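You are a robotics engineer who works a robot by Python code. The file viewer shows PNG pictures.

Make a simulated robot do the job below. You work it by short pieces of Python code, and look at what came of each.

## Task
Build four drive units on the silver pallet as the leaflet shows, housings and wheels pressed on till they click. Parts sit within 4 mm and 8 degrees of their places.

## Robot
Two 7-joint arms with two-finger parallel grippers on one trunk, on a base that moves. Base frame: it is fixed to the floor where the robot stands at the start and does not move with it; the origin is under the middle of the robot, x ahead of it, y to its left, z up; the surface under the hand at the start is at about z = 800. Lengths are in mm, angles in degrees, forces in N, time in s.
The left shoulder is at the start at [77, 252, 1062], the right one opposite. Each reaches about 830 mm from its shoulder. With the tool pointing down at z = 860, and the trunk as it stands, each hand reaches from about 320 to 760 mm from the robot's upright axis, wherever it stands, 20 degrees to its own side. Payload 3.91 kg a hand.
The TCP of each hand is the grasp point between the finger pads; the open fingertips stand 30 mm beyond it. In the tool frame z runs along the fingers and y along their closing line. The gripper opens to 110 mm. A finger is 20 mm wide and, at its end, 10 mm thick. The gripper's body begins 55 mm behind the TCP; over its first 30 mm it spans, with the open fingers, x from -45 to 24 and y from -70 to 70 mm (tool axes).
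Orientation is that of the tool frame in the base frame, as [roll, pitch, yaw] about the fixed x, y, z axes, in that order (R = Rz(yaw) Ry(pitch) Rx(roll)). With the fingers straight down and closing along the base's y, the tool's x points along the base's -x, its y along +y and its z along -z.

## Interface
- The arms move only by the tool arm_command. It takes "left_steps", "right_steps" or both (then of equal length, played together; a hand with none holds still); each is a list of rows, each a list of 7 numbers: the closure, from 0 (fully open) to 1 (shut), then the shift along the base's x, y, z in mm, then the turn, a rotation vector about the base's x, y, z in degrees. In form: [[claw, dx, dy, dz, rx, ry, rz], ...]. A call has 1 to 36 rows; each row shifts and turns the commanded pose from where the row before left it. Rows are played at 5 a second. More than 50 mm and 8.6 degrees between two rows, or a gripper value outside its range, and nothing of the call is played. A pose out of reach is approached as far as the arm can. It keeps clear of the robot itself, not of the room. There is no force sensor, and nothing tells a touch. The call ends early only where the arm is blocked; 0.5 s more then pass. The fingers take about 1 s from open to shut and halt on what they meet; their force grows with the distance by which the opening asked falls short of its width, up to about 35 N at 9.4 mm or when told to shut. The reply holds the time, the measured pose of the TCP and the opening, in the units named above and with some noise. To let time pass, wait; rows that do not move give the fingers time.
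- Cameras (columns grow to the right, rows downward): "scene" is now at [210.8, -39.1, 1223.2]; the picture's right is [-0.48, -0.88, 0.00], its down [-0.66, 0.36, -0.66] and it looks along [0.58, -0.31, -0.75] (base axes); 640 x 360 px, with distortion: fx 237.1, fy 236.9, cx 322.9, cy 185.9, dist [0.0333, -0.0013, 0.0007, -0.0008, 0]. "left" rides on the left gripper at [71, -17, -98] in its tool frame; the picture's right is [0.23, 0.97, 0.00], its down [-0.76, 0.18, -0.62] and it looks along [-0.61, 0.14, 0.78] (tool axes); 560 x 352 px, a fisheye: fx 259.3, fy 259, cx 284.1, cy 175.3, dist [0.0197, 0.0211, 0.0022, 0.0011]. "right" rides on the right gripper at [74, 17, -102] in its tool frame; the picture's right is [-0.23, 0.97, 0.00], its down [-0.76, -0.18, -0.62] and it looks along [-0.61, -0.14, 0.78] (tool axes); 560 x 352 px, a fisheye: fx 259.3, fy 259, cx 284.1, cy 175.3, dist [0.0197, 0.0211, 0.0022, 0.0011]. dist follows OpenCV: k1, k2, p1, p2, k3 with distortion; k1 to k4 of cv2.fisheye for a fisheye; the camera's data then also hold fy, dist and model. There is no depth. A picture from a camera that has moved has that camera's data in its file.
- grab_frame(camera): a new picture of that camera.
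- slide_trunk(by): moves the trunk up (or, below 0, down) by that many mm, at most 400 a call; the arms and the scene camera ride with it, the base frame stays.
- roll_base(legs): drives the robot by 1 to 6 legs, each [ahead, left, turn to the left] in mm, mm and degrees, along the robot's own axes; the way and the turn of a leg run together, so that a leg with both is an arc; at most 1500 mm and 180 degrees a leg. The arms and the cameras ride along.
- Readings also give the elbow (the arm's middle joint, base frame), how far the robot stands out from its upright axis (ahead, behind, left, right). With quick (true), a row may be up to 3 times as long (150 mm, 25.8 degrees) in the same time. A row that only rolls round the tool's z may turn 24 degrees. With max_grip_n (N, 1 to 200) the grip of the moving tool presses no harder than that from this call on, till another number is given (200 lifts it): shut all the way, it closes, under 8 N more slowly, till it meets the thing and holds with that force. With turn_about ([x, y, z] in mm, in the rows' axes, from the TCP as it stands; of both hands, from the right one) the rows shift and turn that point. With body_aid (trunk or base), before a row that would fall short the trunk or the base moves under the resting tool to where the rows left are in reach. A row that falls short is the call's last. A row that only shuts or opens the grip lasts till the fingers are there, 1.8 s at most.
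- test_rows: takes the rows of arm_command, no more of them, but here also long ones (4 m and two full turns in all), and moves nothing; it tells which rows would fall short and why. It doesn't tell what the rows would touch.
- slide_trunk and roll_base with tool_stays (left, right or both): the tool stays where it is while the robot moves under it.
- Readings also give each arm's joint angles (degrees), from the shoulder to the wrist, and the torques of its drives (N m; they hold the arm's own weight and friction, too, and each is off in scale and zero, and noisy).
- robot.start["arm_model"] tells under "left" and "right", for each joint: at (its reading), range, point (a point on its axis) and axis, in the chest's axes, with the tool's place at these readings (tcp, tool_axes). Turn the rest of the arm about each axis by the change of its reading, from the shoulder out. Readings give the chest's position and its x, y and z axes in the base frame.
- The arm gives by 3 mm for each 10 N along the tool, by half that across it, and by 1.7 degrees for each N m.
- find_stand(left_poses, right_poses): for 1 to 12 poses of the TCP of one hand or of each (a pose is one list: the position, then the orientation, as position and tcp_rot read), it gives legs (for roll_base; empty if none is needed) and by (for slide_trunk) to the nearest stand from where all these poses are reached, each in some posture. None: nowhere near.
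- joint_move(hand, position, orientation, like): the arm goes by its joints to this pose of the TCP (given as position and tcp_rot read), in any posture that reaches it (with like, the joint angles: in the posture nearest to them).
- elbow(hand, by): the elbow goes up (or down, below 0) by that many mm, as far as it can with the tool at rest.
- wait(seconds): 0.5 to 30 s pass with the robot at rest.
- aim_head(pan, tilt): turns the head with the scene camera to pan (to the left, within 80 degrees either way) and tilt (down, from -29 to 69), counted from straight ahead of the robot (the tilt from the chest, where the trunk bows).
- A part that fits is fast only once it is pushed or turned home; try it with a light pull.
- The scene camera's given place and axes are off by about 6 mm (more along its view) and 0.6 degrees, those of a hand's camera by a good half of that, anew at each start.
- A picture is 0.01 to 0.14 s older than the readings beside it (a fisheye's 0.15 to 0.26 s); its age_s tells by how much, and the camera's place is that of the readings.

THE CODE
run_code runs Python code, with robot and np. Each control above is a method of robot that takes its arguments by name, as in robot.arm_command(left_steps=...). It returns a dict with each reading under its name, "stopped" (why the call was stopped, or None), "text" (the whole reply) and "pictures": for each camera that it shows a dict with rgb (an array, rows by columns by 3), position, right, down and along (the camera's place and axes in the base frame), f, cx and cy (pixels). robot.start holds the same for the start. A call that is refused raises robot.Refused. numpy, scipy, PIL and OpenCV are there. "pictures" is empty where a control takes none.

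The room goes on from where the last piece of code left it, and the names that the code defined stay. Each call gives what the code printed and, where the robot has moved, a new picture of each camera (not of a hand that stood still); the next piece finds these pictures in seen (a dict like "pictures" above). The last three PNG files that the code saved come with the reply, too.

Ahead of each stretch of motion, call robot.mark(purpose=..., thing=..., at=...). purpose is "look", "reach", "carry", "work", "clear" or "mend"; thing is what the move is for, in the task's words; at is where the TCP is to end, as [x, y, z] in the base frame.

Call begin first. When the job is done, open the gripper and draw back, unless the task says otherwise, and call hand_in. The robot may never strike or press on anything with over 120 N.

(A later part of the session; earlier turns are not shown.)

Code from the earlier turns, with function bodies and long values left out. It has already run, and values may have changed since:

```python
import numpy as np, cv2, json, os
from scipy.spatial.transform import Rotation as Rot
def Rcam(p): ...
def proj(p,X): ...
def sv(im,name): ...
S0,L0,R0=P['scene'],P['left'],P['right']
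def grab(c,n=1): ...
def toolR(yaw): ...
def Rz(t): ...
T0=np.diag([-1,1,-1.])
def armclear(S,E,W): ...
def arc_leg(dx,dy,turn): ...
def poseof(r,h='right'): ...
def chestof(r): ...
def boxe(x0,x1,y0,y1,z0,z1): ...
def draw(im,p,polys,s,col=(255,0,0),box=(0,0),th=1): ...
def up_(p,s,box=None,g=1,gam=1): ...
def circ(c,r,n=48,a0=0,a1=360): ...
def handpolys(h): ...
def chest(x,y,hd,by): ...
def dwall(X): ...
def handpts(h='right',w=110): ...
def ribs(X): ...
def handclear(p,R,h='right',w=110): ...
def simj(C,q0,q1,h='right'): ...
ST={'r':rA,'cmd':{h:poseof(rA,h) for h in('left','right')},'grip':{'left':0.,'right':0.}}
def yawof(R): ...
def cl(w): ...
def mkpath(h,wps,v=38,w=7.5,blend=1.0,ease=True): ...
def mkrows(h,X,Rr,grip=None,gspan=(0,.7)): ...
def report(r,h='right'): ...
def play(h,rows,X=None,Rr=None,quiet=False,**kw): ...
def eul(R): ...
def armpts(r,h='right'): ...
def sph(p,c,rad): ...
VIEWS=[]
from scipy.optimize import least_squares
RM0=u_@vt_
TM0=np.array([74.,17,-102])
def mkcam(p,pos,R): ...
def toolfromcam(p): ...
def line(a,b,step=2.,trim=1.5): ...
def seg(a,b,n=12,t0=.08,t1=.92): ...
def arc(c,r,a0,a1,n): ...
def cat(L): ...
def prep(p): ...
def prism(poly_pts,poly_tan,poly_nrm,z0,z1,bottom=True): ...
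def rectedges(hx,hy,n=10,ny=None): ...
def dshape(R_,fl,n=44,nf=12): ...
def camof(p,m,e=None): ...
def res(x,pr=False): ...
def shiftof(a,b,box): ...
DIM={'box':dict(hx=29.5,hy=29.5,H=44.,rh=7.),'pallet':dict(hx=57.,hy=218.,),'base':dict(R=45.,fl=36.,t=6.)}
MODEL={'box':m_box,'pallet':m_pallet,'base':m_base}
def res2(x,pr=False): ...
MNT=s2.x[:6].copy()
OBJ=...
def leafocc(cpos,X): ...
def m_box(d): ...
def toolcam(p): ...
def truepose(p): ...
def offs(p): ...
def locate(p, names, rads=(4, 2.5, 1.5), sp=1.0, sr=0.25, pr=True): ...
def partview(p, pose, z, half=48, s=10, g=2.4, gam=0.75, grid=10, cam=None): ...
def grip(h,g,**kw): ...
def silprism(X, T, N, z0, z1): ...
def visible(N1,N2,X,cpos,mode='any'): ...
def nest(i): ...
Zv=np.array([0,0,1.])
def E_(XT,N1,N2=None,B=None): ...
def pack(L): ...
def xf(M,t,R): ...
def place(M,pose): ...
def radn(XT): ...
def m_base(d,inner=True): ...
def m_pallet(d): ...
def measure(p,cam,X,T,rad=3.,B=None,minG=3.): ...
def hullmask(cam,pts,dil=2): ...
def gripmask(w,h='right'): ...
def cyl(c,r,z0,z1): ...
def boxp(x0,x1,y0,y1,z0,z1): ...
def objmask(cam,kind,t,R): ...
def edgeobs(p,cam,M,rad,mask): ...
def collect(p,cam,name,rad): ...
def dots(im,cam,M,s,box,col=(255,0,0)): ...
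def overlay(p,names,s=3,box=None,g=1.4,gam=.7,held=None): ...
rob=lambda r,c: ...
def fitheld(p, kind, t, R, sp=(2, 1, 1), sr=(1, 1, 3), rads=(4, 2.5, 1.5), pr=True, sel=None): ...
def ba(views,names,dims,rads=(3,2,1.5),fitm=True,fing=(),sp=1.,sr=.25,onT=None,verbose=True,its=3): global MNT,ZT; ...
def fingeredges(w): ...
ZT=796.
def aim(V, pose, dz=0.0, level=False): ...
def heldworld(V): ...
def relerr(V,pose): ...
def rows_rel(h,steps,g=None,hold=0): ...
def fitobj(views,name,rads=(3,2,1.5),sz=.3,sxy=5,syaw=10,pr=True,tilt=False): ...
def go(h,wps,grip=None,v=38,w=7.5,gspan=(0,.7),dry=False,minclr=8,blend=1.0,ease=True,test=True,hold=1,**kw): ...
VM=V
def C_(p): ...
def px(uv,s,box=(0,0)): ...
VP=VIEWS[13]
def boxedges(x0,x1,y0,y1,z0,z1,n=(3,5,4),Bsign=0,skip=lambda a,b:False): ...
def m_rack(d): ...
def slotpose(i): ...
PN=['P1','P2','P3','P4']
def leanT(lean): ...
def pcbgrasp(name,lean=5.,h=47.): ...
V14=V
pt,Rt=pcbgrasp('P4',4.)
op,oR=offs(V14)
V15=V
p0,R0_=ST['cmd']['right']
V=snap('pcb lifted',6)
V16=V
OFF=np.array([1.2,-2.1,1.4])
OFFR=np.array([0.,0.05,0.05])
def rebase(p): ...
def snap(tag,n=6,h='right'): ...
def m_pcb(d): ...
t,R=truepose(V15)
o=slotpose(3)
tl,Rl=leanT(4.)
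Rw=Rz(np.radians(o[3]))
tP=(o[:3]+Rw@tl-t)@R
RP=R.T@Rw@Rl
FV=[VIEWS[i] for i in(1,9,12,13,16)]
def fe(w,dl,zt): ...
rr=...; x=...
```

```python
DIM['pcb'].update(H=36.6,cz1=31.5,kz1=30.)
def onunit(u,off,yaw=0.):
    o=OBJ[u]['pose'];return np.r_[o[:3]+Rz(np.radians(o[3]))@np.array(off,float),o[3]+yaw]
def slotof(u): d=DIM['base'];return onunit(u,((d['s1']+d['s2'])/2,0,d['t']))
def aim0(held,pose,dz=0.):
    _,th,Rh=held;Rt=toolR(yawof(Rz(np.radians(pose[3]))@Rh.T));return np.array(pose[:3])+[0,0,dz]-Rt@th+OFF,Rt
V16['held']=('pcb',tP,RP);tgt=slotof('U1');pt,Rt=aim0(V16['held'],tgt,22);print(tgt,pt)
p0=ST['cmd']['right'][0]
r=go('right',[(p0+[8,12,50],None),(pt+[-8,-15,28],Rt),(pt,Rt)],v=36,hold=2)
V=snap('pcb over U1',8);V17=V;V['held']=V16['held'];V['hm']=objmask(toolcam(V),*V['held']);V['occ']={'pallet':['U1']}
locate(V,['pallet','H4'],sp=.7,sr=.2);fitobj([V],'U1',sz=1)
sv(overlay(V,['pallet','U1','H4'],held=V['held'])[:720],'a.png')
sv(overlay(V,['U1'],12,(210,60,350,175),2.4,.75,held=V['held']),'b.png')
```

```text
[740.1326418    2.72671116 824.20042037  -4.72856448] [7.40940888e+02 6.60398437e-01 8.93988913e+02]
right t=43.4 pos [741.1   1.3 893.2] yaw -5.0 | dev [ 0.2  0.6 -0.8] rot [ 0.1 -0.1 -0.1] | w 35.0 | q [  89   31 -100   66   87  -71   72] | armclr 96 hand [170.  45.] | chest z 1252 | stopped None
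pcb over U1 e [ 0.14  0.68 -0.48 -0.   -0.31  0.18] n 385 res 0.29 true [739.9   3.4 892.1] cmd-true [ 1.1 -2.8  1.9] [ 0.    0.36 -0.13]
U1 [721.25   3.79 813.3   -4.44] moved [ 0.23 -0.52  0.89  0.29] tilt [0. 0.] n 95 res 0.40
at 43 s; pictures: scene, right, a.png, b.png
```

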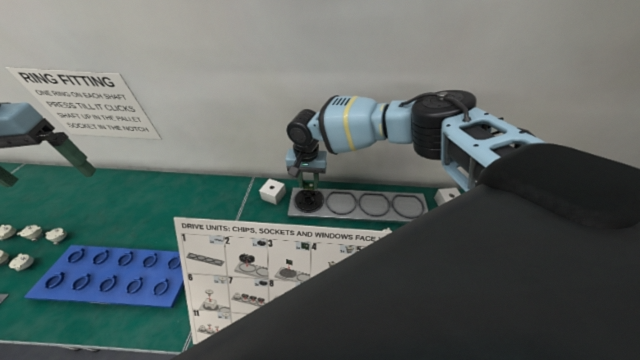

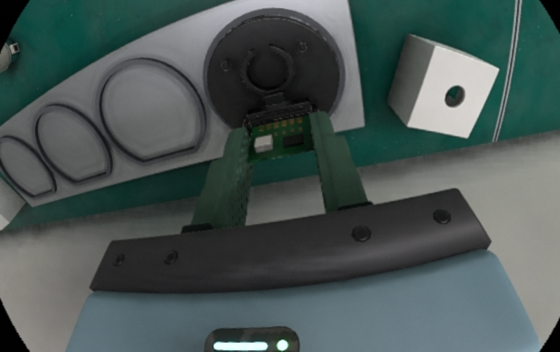

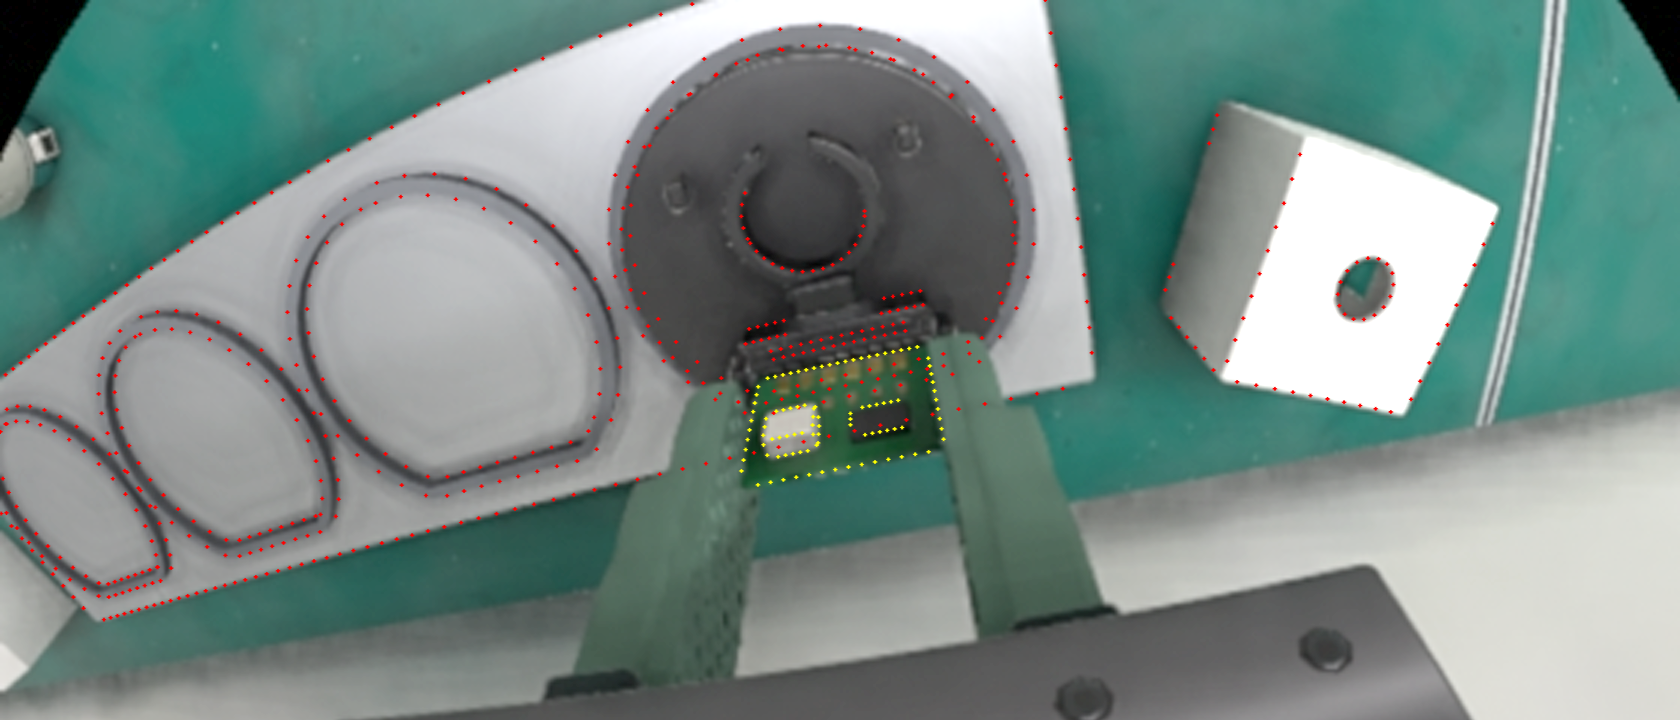

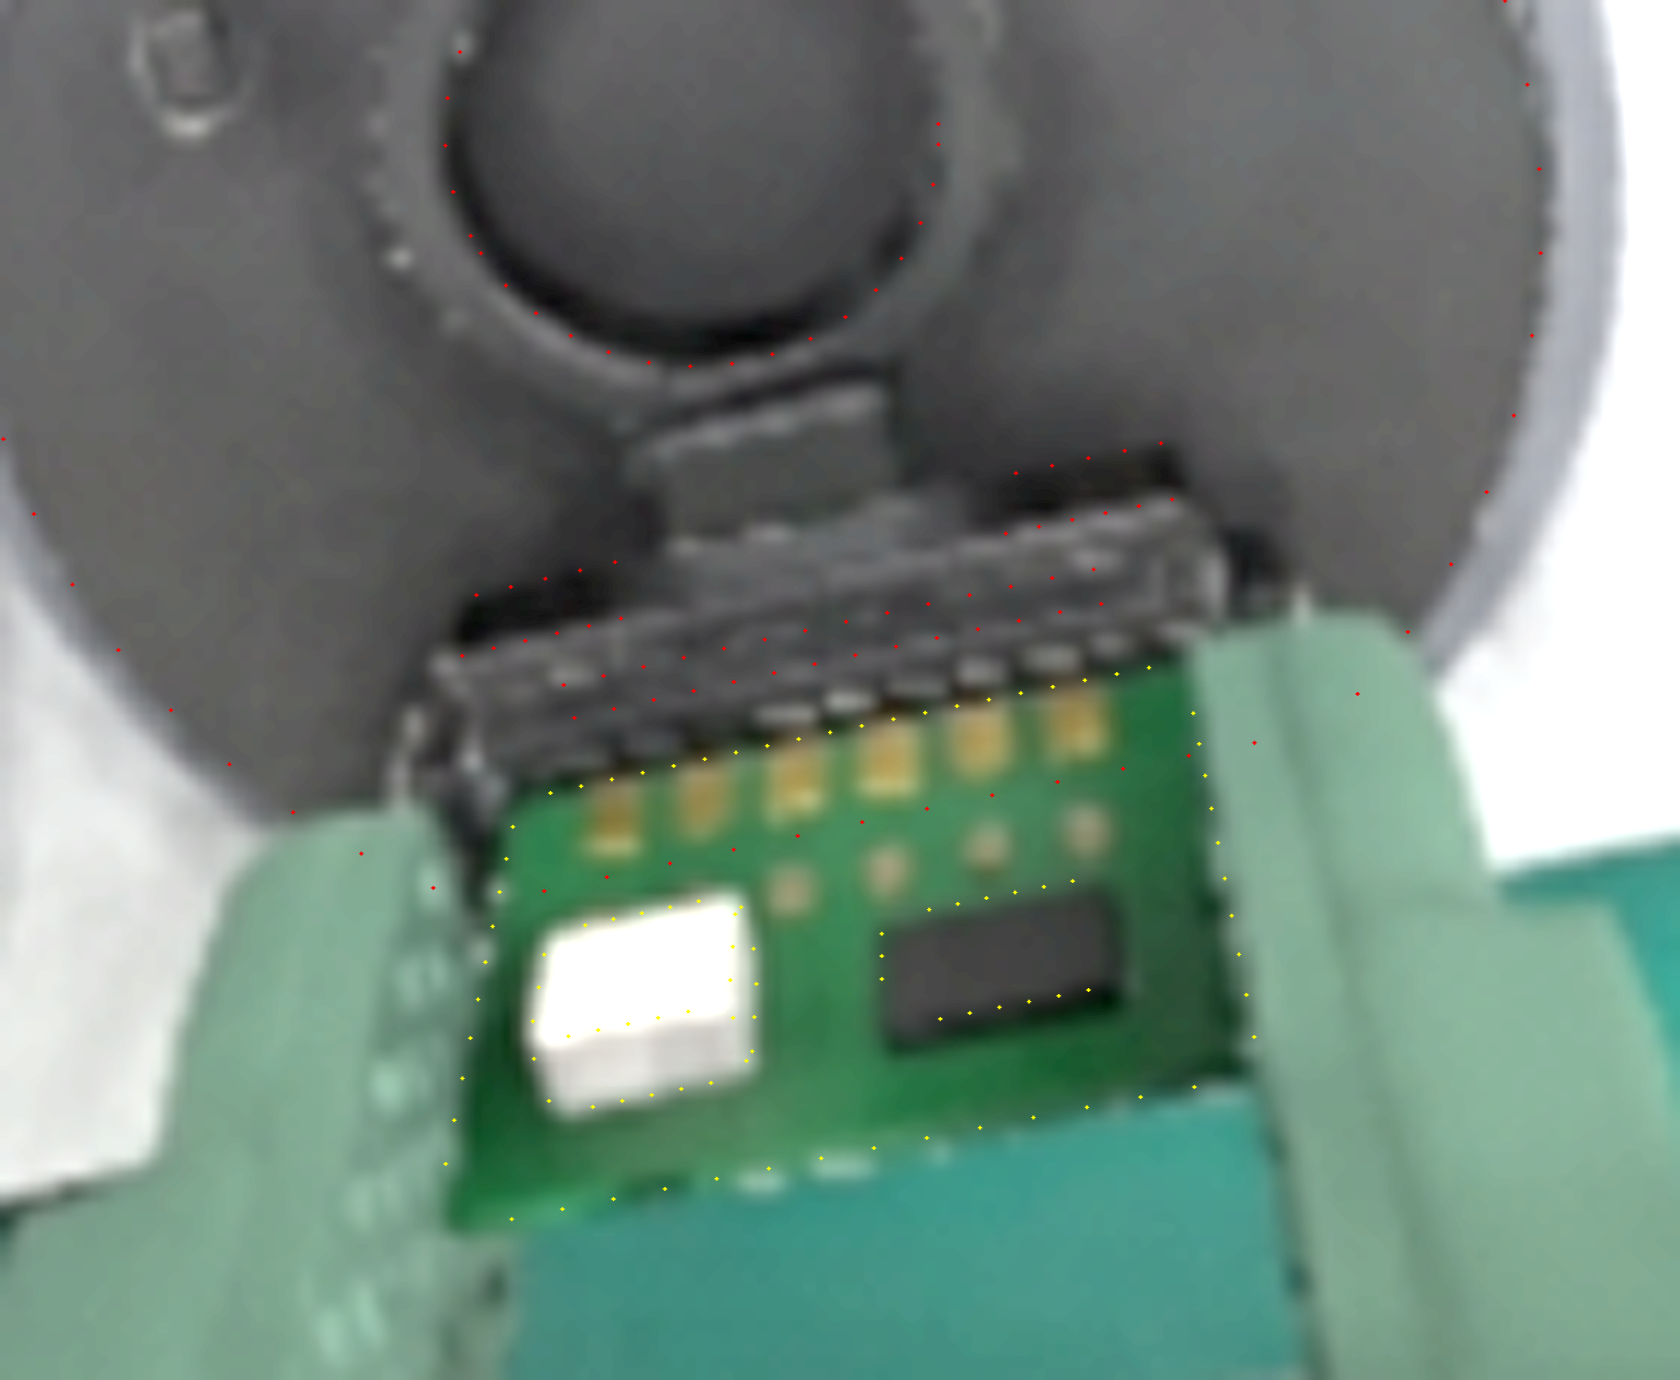

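```python
import re,inspect
def ba(views,names,dims,rads=(3,2,1.5),fitm=False,sp=.7,sr=.2,ties=(),verbose=True,its=3,fitzt=True):
    global MNT,ZT
    nv=len(views);o1=7+6*nv;o2=o1+4*len(names);onT=[n for n in names if OBJ[n].get('table',n!='pallet')]
    x=np.r_[MNT,ZT,np.concatenate([p['e'] for p in views]),np.concatenate([OBJ[n]['pose'] for n in names]),[DIM[a][b] for a,b in dims]];xs=x.copy();n_=len(x)
    def setx(x):
        global MNT,ZT
        MNT=x[:6].copy();ZT=x[6]
        for i,p in enumerate(views):p['e']=x[7+6*i:13+6*i].copy()
        for i,n in enumerate(names):OBJ[n]['pose']=x[o1+4*i:o1+4*i+4].copy()
        for (a,b),v in zip(dims,x[o2:]):DIM[a][b]=float(v)
    for rad in rads:
        obs=[]
        for vi,p in enumerate(views):
            cam=camof(p,MNT,p['e'])
            for ni,nm in enumerate(names):
                if nm in p.get('skip',()) or ('only' in p and nm not in p['only']): continue
                k,uv,n=collect(p,cam,nm,rad)
                if len(k)>=6: obs.append((vi,ni,k,uv,n))
        for it in range(its):
            H=np.zeros((n_,n_));g=np.zeros(n_);st=[]
            def add(J,idx,r,w):
                H[np.ix_(idx,idx)]+=(J*w[:,None]).T@J;g[idx]+=J.T@(w*r)
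            Mk={};dM={}
            for kd in set(OBJ[n]['kind'] for n in names):
                Mk[kd]=MODEL[kd](DIM[kd])[0];dM[kd]=[(o2+j,(MODEL[kd]({**DIM[kd],b:DIM[kd][b]+.01})[0]-Mk[kd])/.01) for j,(a,b) in enumerate(dims) if a==kd]
            cams=[[camof(p,MNT,p['e'])]+[camof(p,MNT+d[:6],p['e']+d[6:]) for d in np.eye(12)*.01] for p in views]
            for vi,ni,k,uv,n in obs:
                o=OBJ[names[ni]];kd=o['kind'];R=Rz(np.radians(o['pose'][3]));X=Mk[kd][k]@R.T+o['pose'][:3]
                f=lambda c,X:((proj(c,X)-uv)*n).sum(1);r0=f(cams[vi][0],X)
                Jc=np.stack([(f(c,X)-r0)/.01 for c in cams[vi][1:]],1);JX=np.stack([(f(cams[vi][0],X+d)-r0)/.01 for d in np.eye(3)*.01],1)
                Jy=(JX*np.cross(Zv,X-o['pose'][:3])).sum(1)*np.pi/180
                J=np.c_[Jc,JX,Jy];idx=list(range(6))+list(range(7+6*vi,13+6*vi))+list(range(o1+4*ni,o1+4*ni+4))
                for j,D_ in dM[kd]: J=np.c_[J,(JX*(D_[k]@R.T)).sum(1)];idx.append(j)
                add(J,idx,r0,1/.5**2/(1+(r0/.4)**2));st.append(np.median(np.abs(r0))*1.48)
            mu=xs.copy();w=np.full(n_,1e-2);w[o2:]=.25;w[:3]=1e6
            if fitm: mu[3:6]=0;w[3:6]=1/.16
            else: w[3:6]=1e6
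            if not fitzt: w[6]=1e6
            mu[7:o1]=0;w[7:o1]=np.concatenate([np.r_[[1/(p.get('sp',sp if p.get('rebased') else 2.))**2]*3,[1/(sr if p.get('rebased') else .3)**2]*3] for p in views])
            H+=np.diag(w);g+=w*(x-mu);iz=lambda nm:o1+4*names.index(nm)+2
            for i,j,dz,sd in [(iz(nm),6,0,.02) for nm in onT]+[(iz(a),iz(b),dz,sd) for a,b,dz,sd in ties]: add(np.array([[1.,-1]]),[i,j],np.array([x[i]-x[j]-dz]),np.array([1/sd**2]))
            x=x-np.linalg.solve(H,g);setx(x)
    sd=np.sqrt(np.diag(np.linalg.inv(H)))
    if verbose:
        print('MNT',MNT.round(2),'ZT',round(ZT,2),sd[6].round(2))
        for i,p in enumerate(views):print(p['tag'],p['e'].round(2),' '.join('%s:%d/%.2f'%(names[ni],len(k),r_) for (vi,ni,k,_,_),r_ in zip(obs,st) if vi==i))
        for n in names:print(n,OBJ[n]['pose'].round(1))
        print({a+'.'+b:(round(float(DIM[a][b]),2),round(float(e),2)) for (a,b),e in zip(dims,sd[o2:])})
def m_base(d):
    X,T,N=dshape(d['R'],d['fl']);t=d['t']
    L=[E_((X+Zv*t,T),-N),E_((X+Zv*d['zb'],T),N)]
    h=t+d['hf'];c=(d['mx'],0,h)
    a=arc(c,d['ri'],-75,75,16);L.append(E_(a,-radn(a),None,radn(a)))
    a=arc(c,d['ri'],80,150,7);L.append(E_(a,-radn(a),None,radn(a)));a=arc(c,d['ri'],210,280,7);L.append(E_(a,-radn(a),None,radn(a)))
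    for sg in(1,-1):
        L.append(E_(seg((d['s0'],sg*10,h),(d['s0'],sg*21,h),6),(-1,0,0),None,(1,0,0)))
        L.append(E_(seg((d['s0'],sg*11,t),(d['s0'],sg*21,t),5),(-1,0,0),None,(-1,0,0)))
    L.append(E_(seg((d['s2'],-18,h),(d['s2'],18,h),14),(-1,0,0),None,(1,0,0)))
    L.append(E_(seg((d['s1'],-18,h),(d['s1'],18,h),14),(-1,0,0),None,(-1,0,0)))
    return pack(L)
def m_baseU(d):
    # in a nest the lower edge is hidden behind the rim
    M=m_base(DIM['base'] if 'R' not in d else d);return M
_collect=collect
def collect(p,cam,name,rad):
    k,uv,n=_collect(p,cam,name,rad)
    if name[0]=='U' and OBJ[name]['kind']=='base':
        ok=(k<56)|(k>=112);k,uv,n=k[ok],uv[ok],n[ok]
    if name=='pallet' and p.get('full'):
        ok=np.ones(len(k),bool)
        for i in p['full']: ok&=~((k>=148+152*i+76)&(k<148+152*(i+1)))
        k,uv,n=k[ok],uv[ok],n[ok]
    return k,uv,n
for i in range(0,11): VIEWS[i]['skip']=('U1',)+(('B4old',) if i>=8 else ())
for i in range(11,18): VIEWS[i]['skip']=('B4old',);VIEWS[i]['occ']={'pallet':['U1']};VIEWS[i]['full']=[0]
VIEWS[9]['sp']=2;VIEWS[11]['sp']=4
VV=[VIEWS[i] for i in(0,5,1,2,3,6,7,9,10,11,12,13,14,17)]
names=['pallet','H1','H2','H3','H4','B1','B2','B3','B4old','U1','rack']
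ba(VV,names,[('box',k) for k in('hx','hy','H','rh')]+[('pallet',k) for k in DIM['pallet']]+[('base',k) for k in('R','fl','t','hf','mx','ri','s0','s1','s2')],fitm=True,ties=[('U1','pallet',0,2.)],rads=(2,1.5,1.2))
```

```text
MNT [-2.46  0.75  2.94 -0.32 -0.5  -0.37] ZT 796.5 0.34
start [ 0.61  0.15 -0.88  0.07  0.17  0.03] pallet:123/0.45 H1:84/0.21 H3:18/0.37 H4:61/0.30 B1:50/0.58 B2:53/0.36 B3:45/0.35 rack:88/0.24
up [ 0.67  0.79  0.33  0.01  0.23 -0.01] pallet:252/0.28 H1:84/0.33 H2:75/0.17 H3:84/0.33 H4:81/0.26 B1:54/0.47 B2:54/0.32 B3:23/0.42 rack:112/0.28
A [-0.63 -0.44  0.52  0.09 -0.11 -0.13] pallet:417/0.17 H2:83/0.27 H3:74/0.23 B3:56/0.31 B4old:55/0.31
jm [ 0.01 -0.48 -0.96  0.18  0.56  0.22] pallet:312/0.27 H4:84/0.27 B3:56/0.70 B4old:52/0.26
b4 way [ 1.17 -1.52  0.78  0.21  0.12 -0.36] pallet:131/0.14 H4:50/0.25 B3:15/0.44 B4old:55/0.23
b4 hover w [ 0.35 -0.4   0.19  0.05 -0.03 -0.27] pallet:32/0.55 H4:86/0.14 B4old:126/0.33
b4 pre [ 1.14 -0.44 -0.52  0.2  -0.04  0.1 ] pallet:14/0.22 H4:77/0.18 B4old:121/0.33
b4 over nest [-0.65 -0.03  1.99  0.02  0.    0.45] pallet:260/0.18 H2:9/0.08 H4:72/0.16
b4 low [-0.45  0.7  -0.05 -0.    0.    0.34] pallet:266/0.20 H2:7/0.25 H4:71/0.21
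b4 set [ 0.34  3.6   3.97 -0.33 -0.18 -0.04] pallet:263/0.20 H2:7/0.41 H4:66/0.21 U1:97/0.24
way to pcb [-0.81  0.01  0.07  0.19 -0.15 -0.05] pallet:289/0.21 H1:86/0.20 H2:68/0.24 H3:86/0.19 H4:42/0.15 B3:24/0.25 U1:31/0.48 rack:31/0.29
pcb hover [-0.17 -0.54  0.71  0.05 -0.09 -0.14] pallet:108/0.41 H1:39/0.18 rack:131/0.13
pcb pre [ 0.14  0.09  0.34 -0.09  0.3  -0.1 ] pallet:109/0.76 H1:22/0.17 rack:115/0.20
pcb over U1 [-0.33  0.64 -1.06  0.04 -0.22  0.04] pallet:311/0.14 H2:18/0.15 H4:58/0.13 U1:79/0.29
pallet [ 708.6 -155.   811.2   -3.8]
H1 [ 589.8 -437.6  796.5  -28.4]
H2 [ 720.1 -449.3  796.5    6.1]
H3 [ 687.8 -564.5  796.5  -38.4]
H4 [756.  125.5 796.5 -24.2]
B1 [ 401.7 -274.4  796.5  -36.2]
B2 [ 360.1 -422.9  796.5 -142.5]
B3 [ 580.2  -25.5  796.5 -109.3]
B4old [595.9 154.7 796.5  88.6]
U1 [721.1   3.7 812.2  -4.5]
rack [ 505.4 -337.3  799.1   -4.8]
{'box.hx': (29.82, 0.05), 'box.hy': (29.83, 0.05), 'box.H': (43.06, 0.1), 'box.rh': (8.21, 0.05), 'pallet.hx': (57.4, 0.07), 'pallet.hy': (220.43, 0.23), 'pallet.ox': (3.28, 0.05), 'pallet.pitch': (106.31, 0.11), 'pallet.Ro': (50.07, 0.06), 'pallet.Ri': (45.91, 0.06), 'pallet.cut': (8.82, 0.07), 'pallet.hr': (4.75, 0.09), 'base.R': (43.97, 0.07), 'base.fl': (35.13, 0.11), 'base.t': (11.66, 0.26), 'base.hf': (8.15, 0.14), 'base.mx': (-11.17, 0.13), 'base.ri': (12.89, 0.07), 'base.s0': (14.82, 0.1), 'base.s1': (18.12, 0.13), 'base.s2': (20.18, 0.13)}
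at 43 s; pictures: none, as the robot has not moved
```

```python
def refit(V,u,z=None,names=('pallet',),sz=.4):
    locate(V,list(names),sp=1.5,sr=.2)
    if z is not None: OBJ[u]['pose'][2]=z
    fitobj([V],u,sz=sz,rads=(2,1.5,1.2))
ZP=OBJ['pallet']['pose'][2]+.4
OBJ['U1']['pose'][2]=ZP;fitobj([VIEWS[11],V17],'U1',sz=.05,rads=(2,1.5))
tgt=slotof('U1');relerr(V17,tgt)
pt,Rt=aim(V17,tgt,10.5);print(pt,yawof(Rt))
r=go('right',[(pt,Rt)],v=8,hold=2)
def snapheld(tag,prev,n=8,**kw):
    V=snap(tag,n);V['held']=prev['held'];V['hm']=objmask(toolcam(V),*V['held']);V['occ']=prev.get('occ',{});V['full']=prev.get('full');V['e']=prev['e'].copy();return V
V=snapheld('pcb near',V17);V18=V;refit(V,'U1',ZP,('pallet','H4'),sz=.05);relerr(V,slotof('U1'))
def slotlines(u):
    d=DIM['base'];o=OBJ[u]['pose'];h=d['t']+d['hf'];R=Rz(np.radians(o[3]))
    return [o[:3]+np.array(q)@R.T for q in ([[d['s1'],-18.7,h],[d['s1'],18.7,h],[d['s2'],18.7,h],[d['s2'],-18.7,h],[d['s1'],-18.7,h]],[[d['s0'],-21.5,h],[d['s0'],21.5,h],[23.4,21.5,h],[23.4,-21.5,h],[d['s0'],-21.5,h]])]
box=(228,88,338,148);im=up_(V,16,box,2.6,.8);im2=im.copy();draw(im2,C_(V),slotlines('U1'),16,box=box);sv(im,'a.png');sv(cv2.addWeighted(im,.4,im2,.6,0),'b.png')
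```

```text
U1 [721.43   3.55 811.6   -4.56] moved [ 0.34 -0.15  0.05 -0.03] tilt [0. 0.] n 180 res 0.36
part - place: d [-0.61  1.33 21.88] rot [ 0.24 -0.14 -0.17]
[ 7.41439828e+02 -7.13347820e-01  8.82608904e+02] -4.740664900038837
right t=44.7 pos [7.412e+02 4.000e-01 8.823e+02] yaw -5.0 | dev [-0.2  1.1 -0.3] rot [ 0.1 -0.1 -0.3] | w 35.0 | q [  88   30 -100   65   87  -70   71] | armclr 91 hand [174.  45.] | chest z 1252 | stopped None
pcb near e [ 0.16  1.11 -0.76  0.02 -0.25 -0.17] n 360 res 0.16 true [740.4   2.5 880.4] cmd-true [ 1.  -3.2  2.2] [-0.02  0.3   0.22]
U1 [721.24   3.55 811.56  -4.75] moved [-0.19 -0.    0.01 -0.19] tilt [0. 0.] n 54 res 0.28
part - place: d [ 0.67  0.58 10.84] rot [ 0.23 -0.17 -0.02]
at 45 s; pictures: scene, right, a.png, b.png
```

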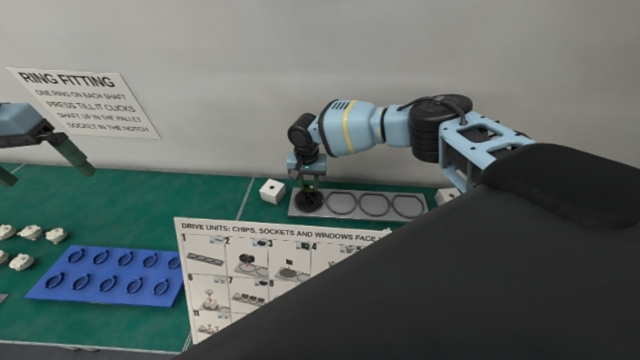

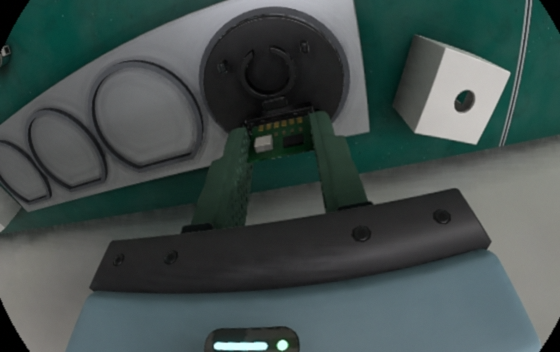

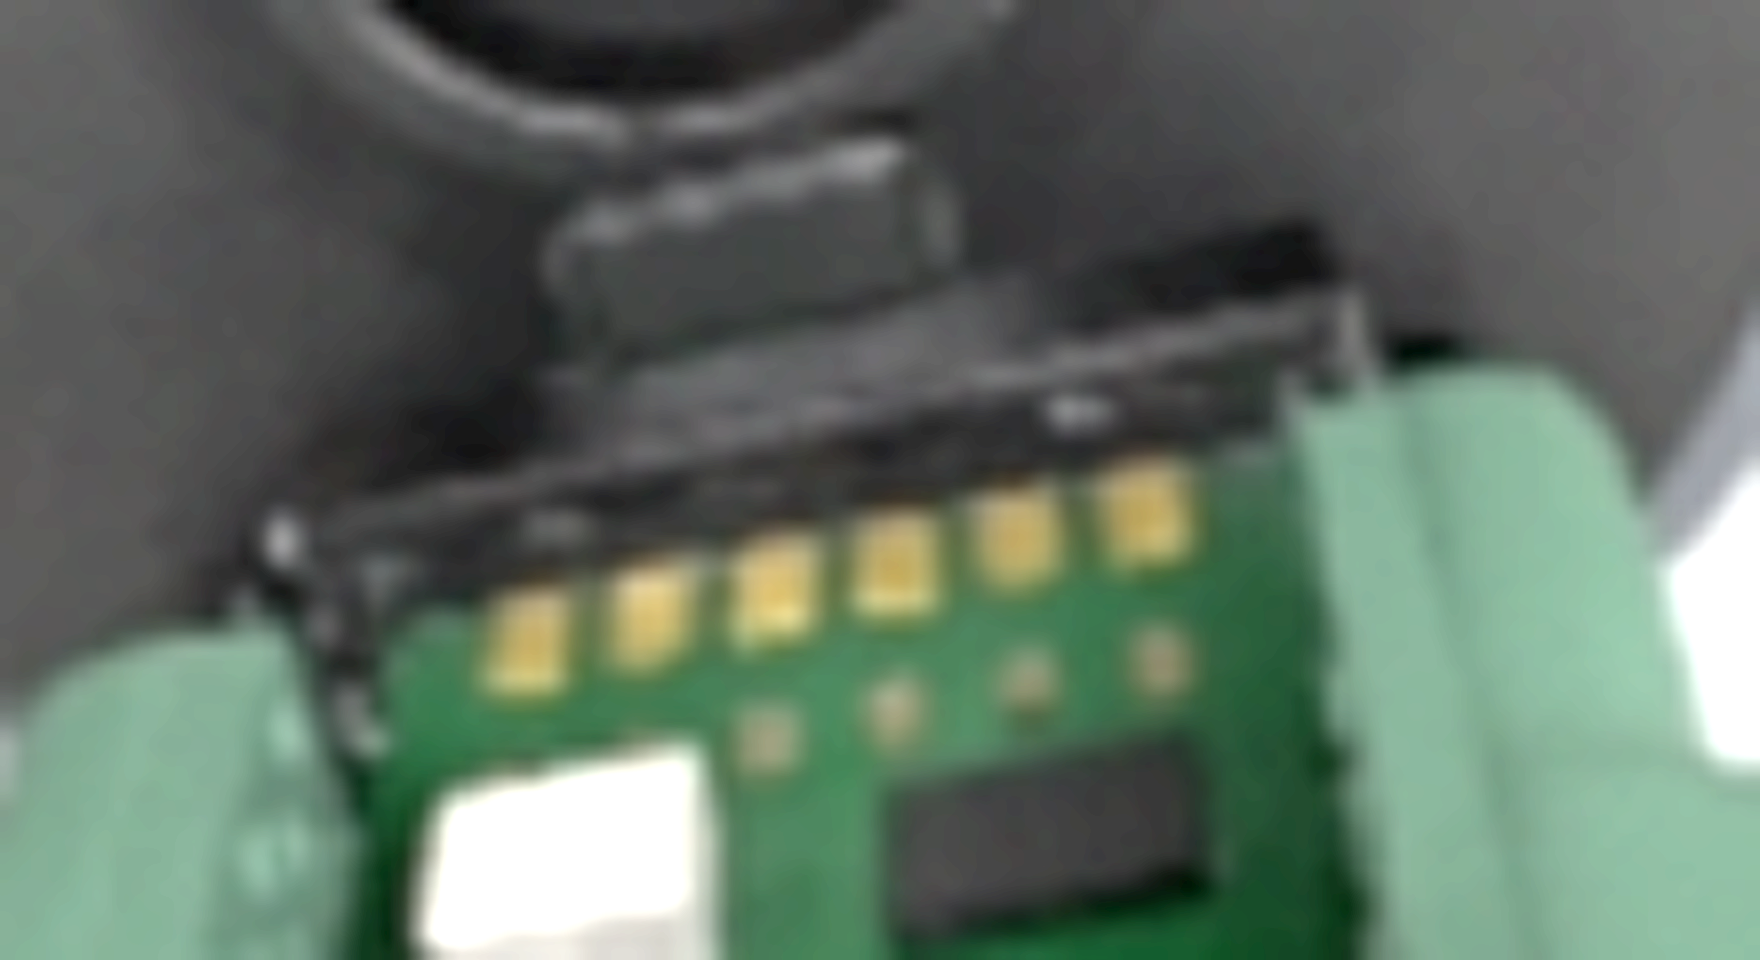

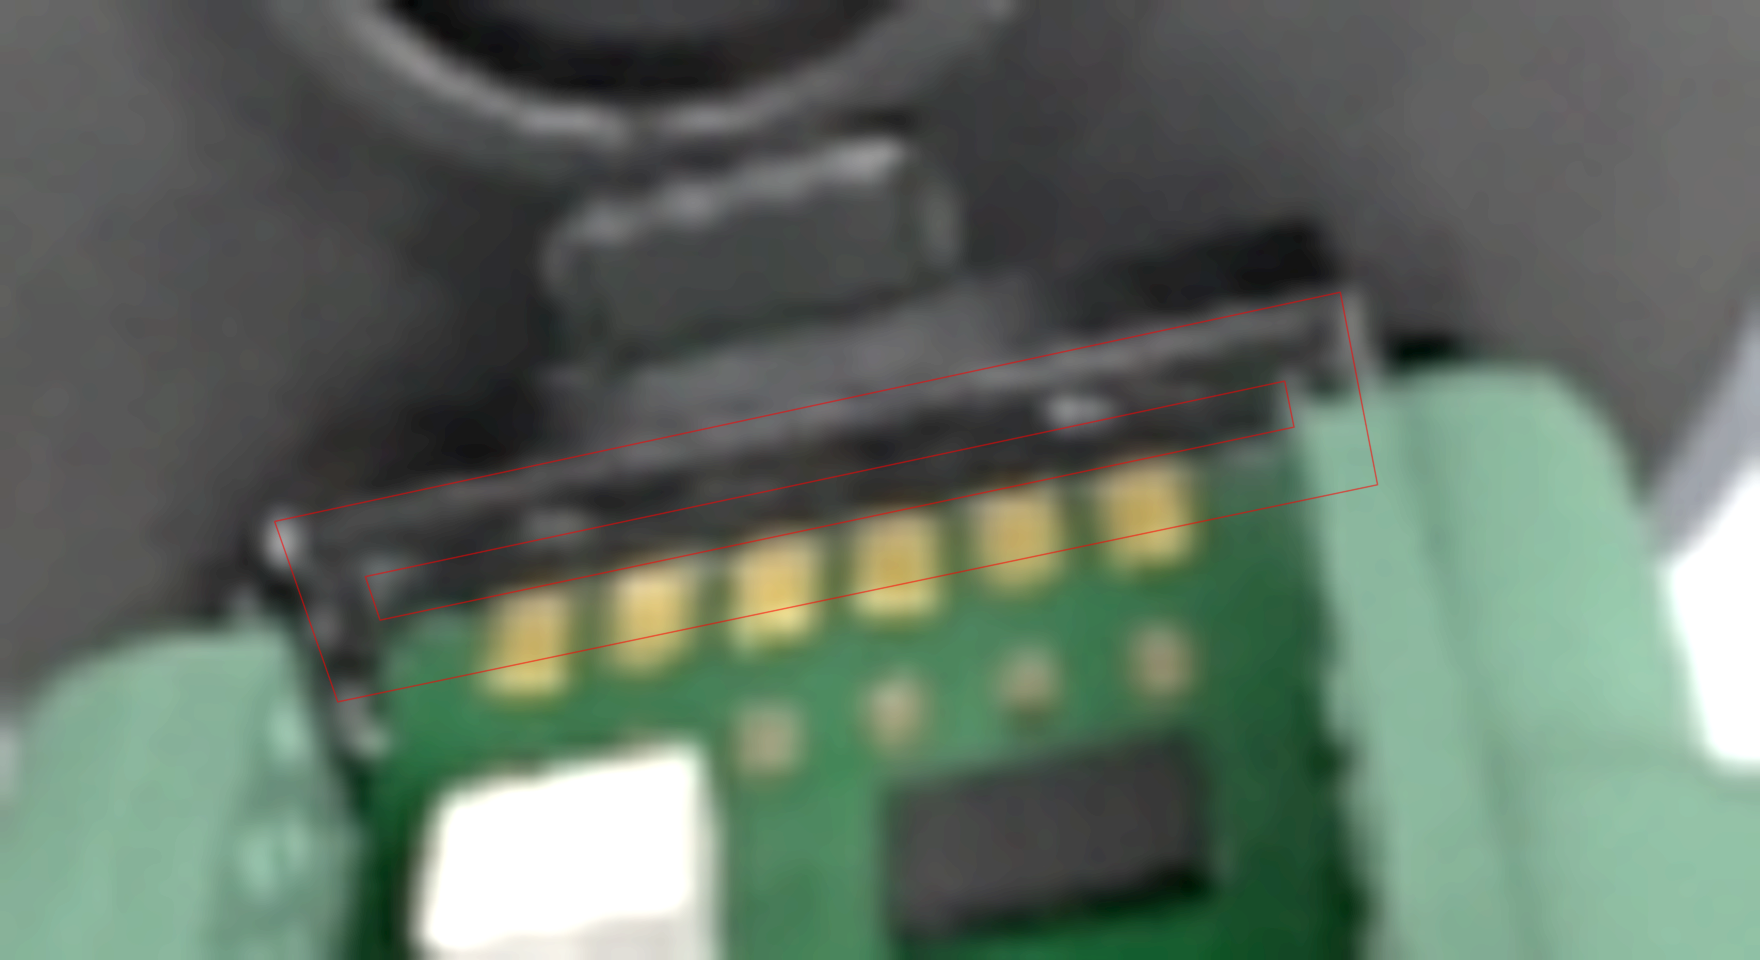

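```python
def nudge(V,tgt,dzs,hold=2,g=None,first=0.):
    d,_=relerr(V,tgt);dw=Rz(np.radians(tgt[3]))@d
    return play('right',rows_rel('right',[(-dw[0],-dw[1],first)]+[(0,0,z) for z in dzs],g=g,hold=hold))
r=nudge(V18,slotof('U1'),[-1.5,-2,-2],first=-.5)
V=snapheld('pcb in',V18);V19=V;u0=OBJ['U1']['pose'].copy();refit(V,'U1',ZP,('pallet','H4'),sz=.05);relerr(V,slotof('U1'))
im=up_(V,16,box,2.6,.8);im2=im.copy();draw(im2,C_(V),slotlines('U1'),16,box=box);dots(im2,toolcam(V),xf(m_pcb(DIM['pcb']),tP,RP),16,box,(255,255,0));sv(cv2.addWeighted(im,.4,im2,.6,0),'b.png')
```

```text
part - place: d [ 0.67  0.58 10.84] rot [ 0.23 -0.17 -0.02]
right t=46.0 pos [740.4  -1.1 877.3] yaw -5.0 | dev [-0.3  0.1  0.7] rot [ 0.1 -0.1 -0.3] | w 35.0 | q [  88   30 -102   65   88  -69   71] | armclr 92 hand [175.  46.] | chest z 1252 | stopped None
pcb in e [ 0.31  0.78 -0.43  0.06 -0.25 -0.14] n 357 res 0.16 true [739.8   1.6 874.8] cmd-true [ 0.9 -2.9  1.8] [-0.06  0.3   0.19]
U1 [721.63   3.62 811.56  -5.65] moved [ 0.39  0.07  0.01 -0.9 ] tilt [0. 0.] n 44 res 0.36
part - place: d [-0.21 -0.1   5.17] rot [ 0.26 -0.17  0.91]
at 46 s; pictures: scene, right, b.png
```

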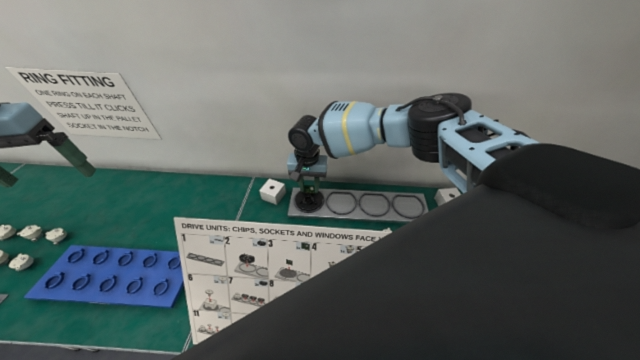

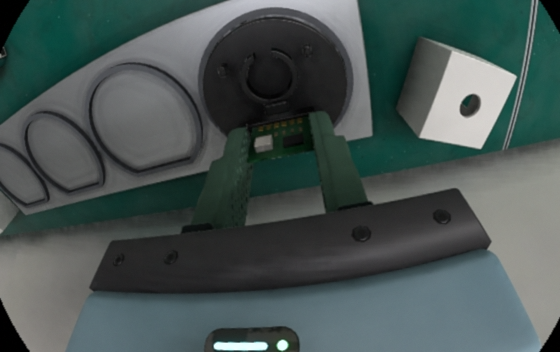

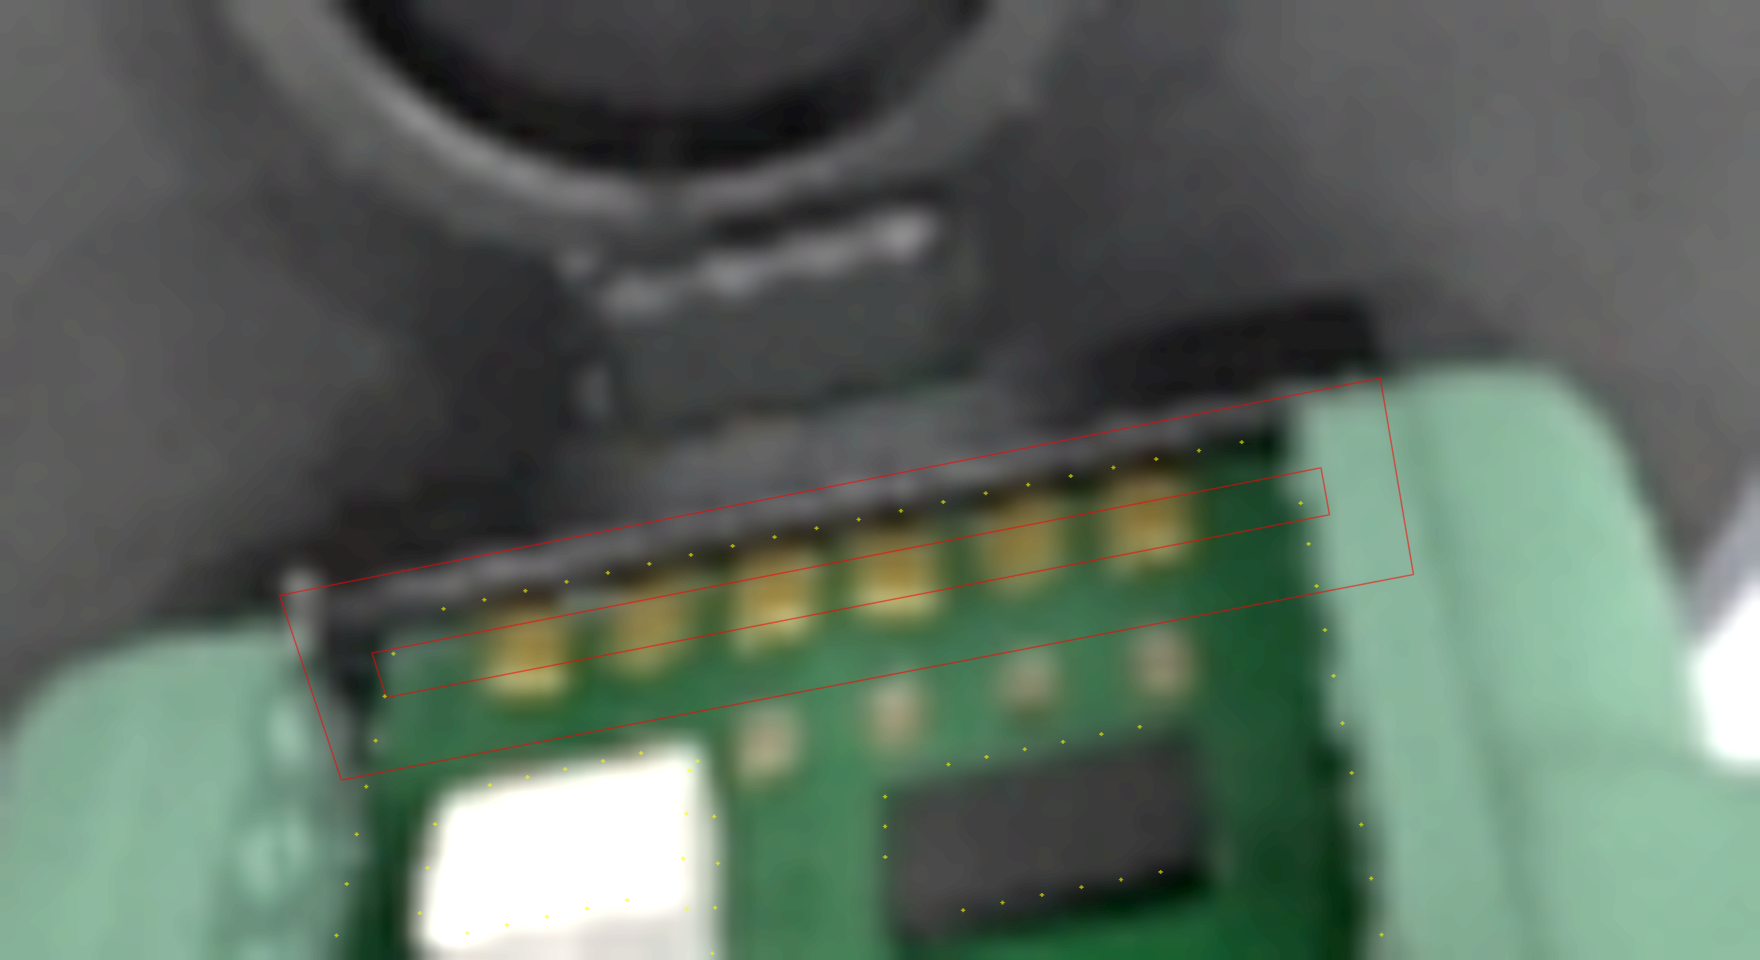

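```python
r=play('right',rows_rel('right',[(0,0,-2),(0,0,-2.5),(0,0,-2)],hold=2))
V=snapheld('pcb down',V19);V20=V;OBJ['U1']['pose']=u0.copy();locate(V,['pallet','H4'],sp=2,sr=.2);relerr(V,slotof('U1'))
im=up_(V,16,box,2.6,.8);im2=im.copy();draw(im2,C_(V),slotlines('U1'),16,box=box);dots(im2,toolcam(V),xf(m_pcb(DIM['pcb']),tP,RP),16,box,(255,255,0));sv(cv2.addWeighted(im,.4,im2,.6,0),'b.png')
```

```text
right t=47.1 pos [ 7.397e+02 -6.000e-01  8.711e+02] yaw -5.1 | dev [-1.   0.6  1. ] rot [-0.  -0.1 -0.4] | w 35.0 | q [  88   30 -102   64   88  -68   71] | armclr 89 hand [177.  46.] | chest z 1252 | stopped None
pcb down e [-0.1   0.96  0.78 -0.01 -0.3  -0.18] n 356 res 0.17 true [739.4   1.8 869.5] cmd-true [ 1.3 -3.1  0.6] [0.01 0.35 0.23]
part - place: d [-0.2  -0.2  -0.12] rot [ 0.2  -0.23 -0.03]
at 47 s; pictures: scene, right, b.png
```

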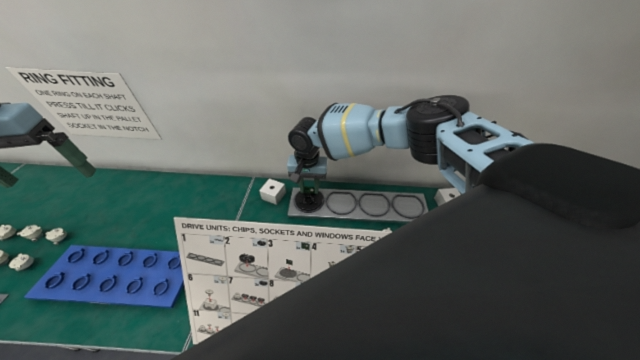

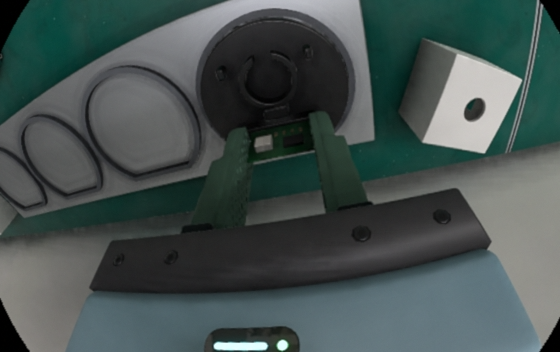

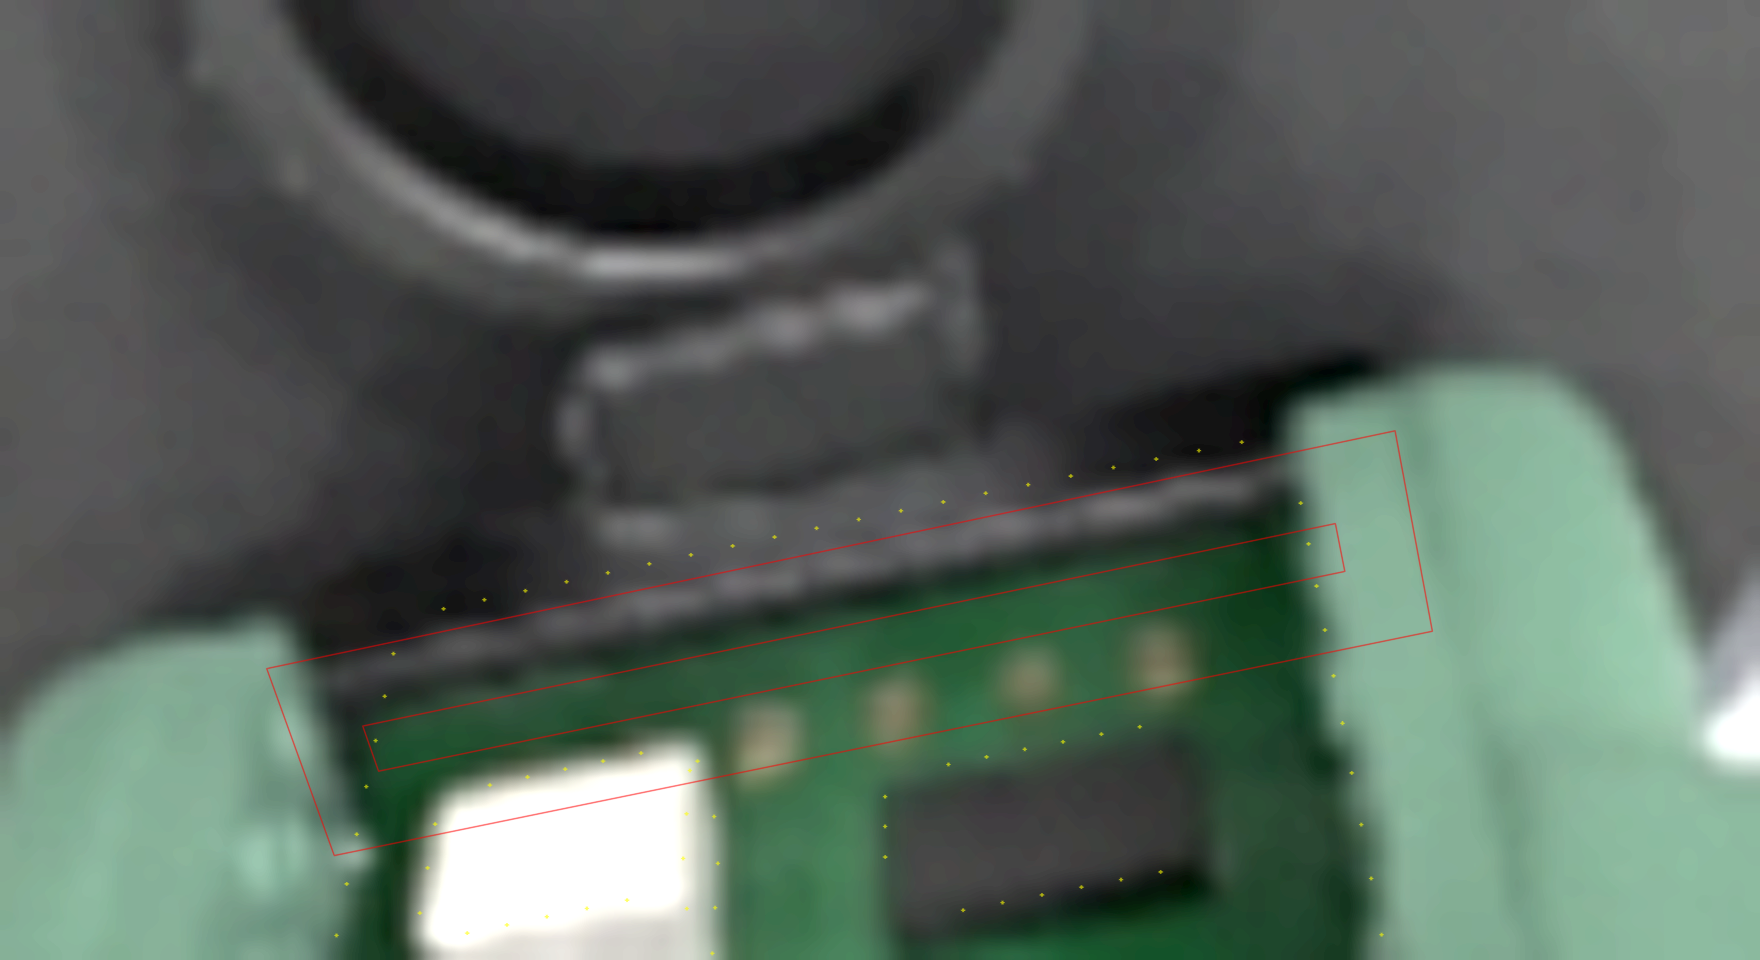

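```python
robot.mark(purpose="clear",thing="first circuit board",at=[740,0,915])
r=grip('right',cl(46))
print([ (p['tag']) for p in VIEWS[12:]])
ims=[]
for p,bx in((VIEWS[13],(470,112,525,172)),(VIEWS[16],(487,130,542,190)),(VIEWS[13],(70,32,125,92))): ims.append(up_(p,11,bx,1.25,1))
sv(np.hstack(ims),'a.png')
ims=[]
for p,bx in((VIEWS[13],(0,22,55,82)),(VIEWS[16],(40,55,95,115)),(VIEWS[14],(46,50,101,110))): ims.append(up_(p,11,bx,1.35,.9))
sv(np.hstack(ims),'b.png')
ims=[]
for p,bx in((S0,(450,148,485,183)),(S0,(489,150,524,185)),(S0,(489,180,524,215))): ims.append(up_(p,17,bx,1.3,1))
sv(np.hstack(ims),'c.png')
```

```text
right t=48.0 pos [7.404e+02 4.000e-01 8.689e+02] yaw -5.0 | dev [-0.3  1.6 -1.2] rot [-0.  -0.1 -0.3] | w 46.0 | q [  88   30 -102   64   88  -68   71] | armclr 89 hand [178.  46.] | chest z 1252 | stopped None
['way to pcb', 'pcb hover', 'pcb pre', 'pcb held', 'pcb lifted', 'pcb over U1', 'pcb near', 'pcb in', 'pcb down']
at 48 s; pictures: scene, right, a.png, b.png, c.png
```

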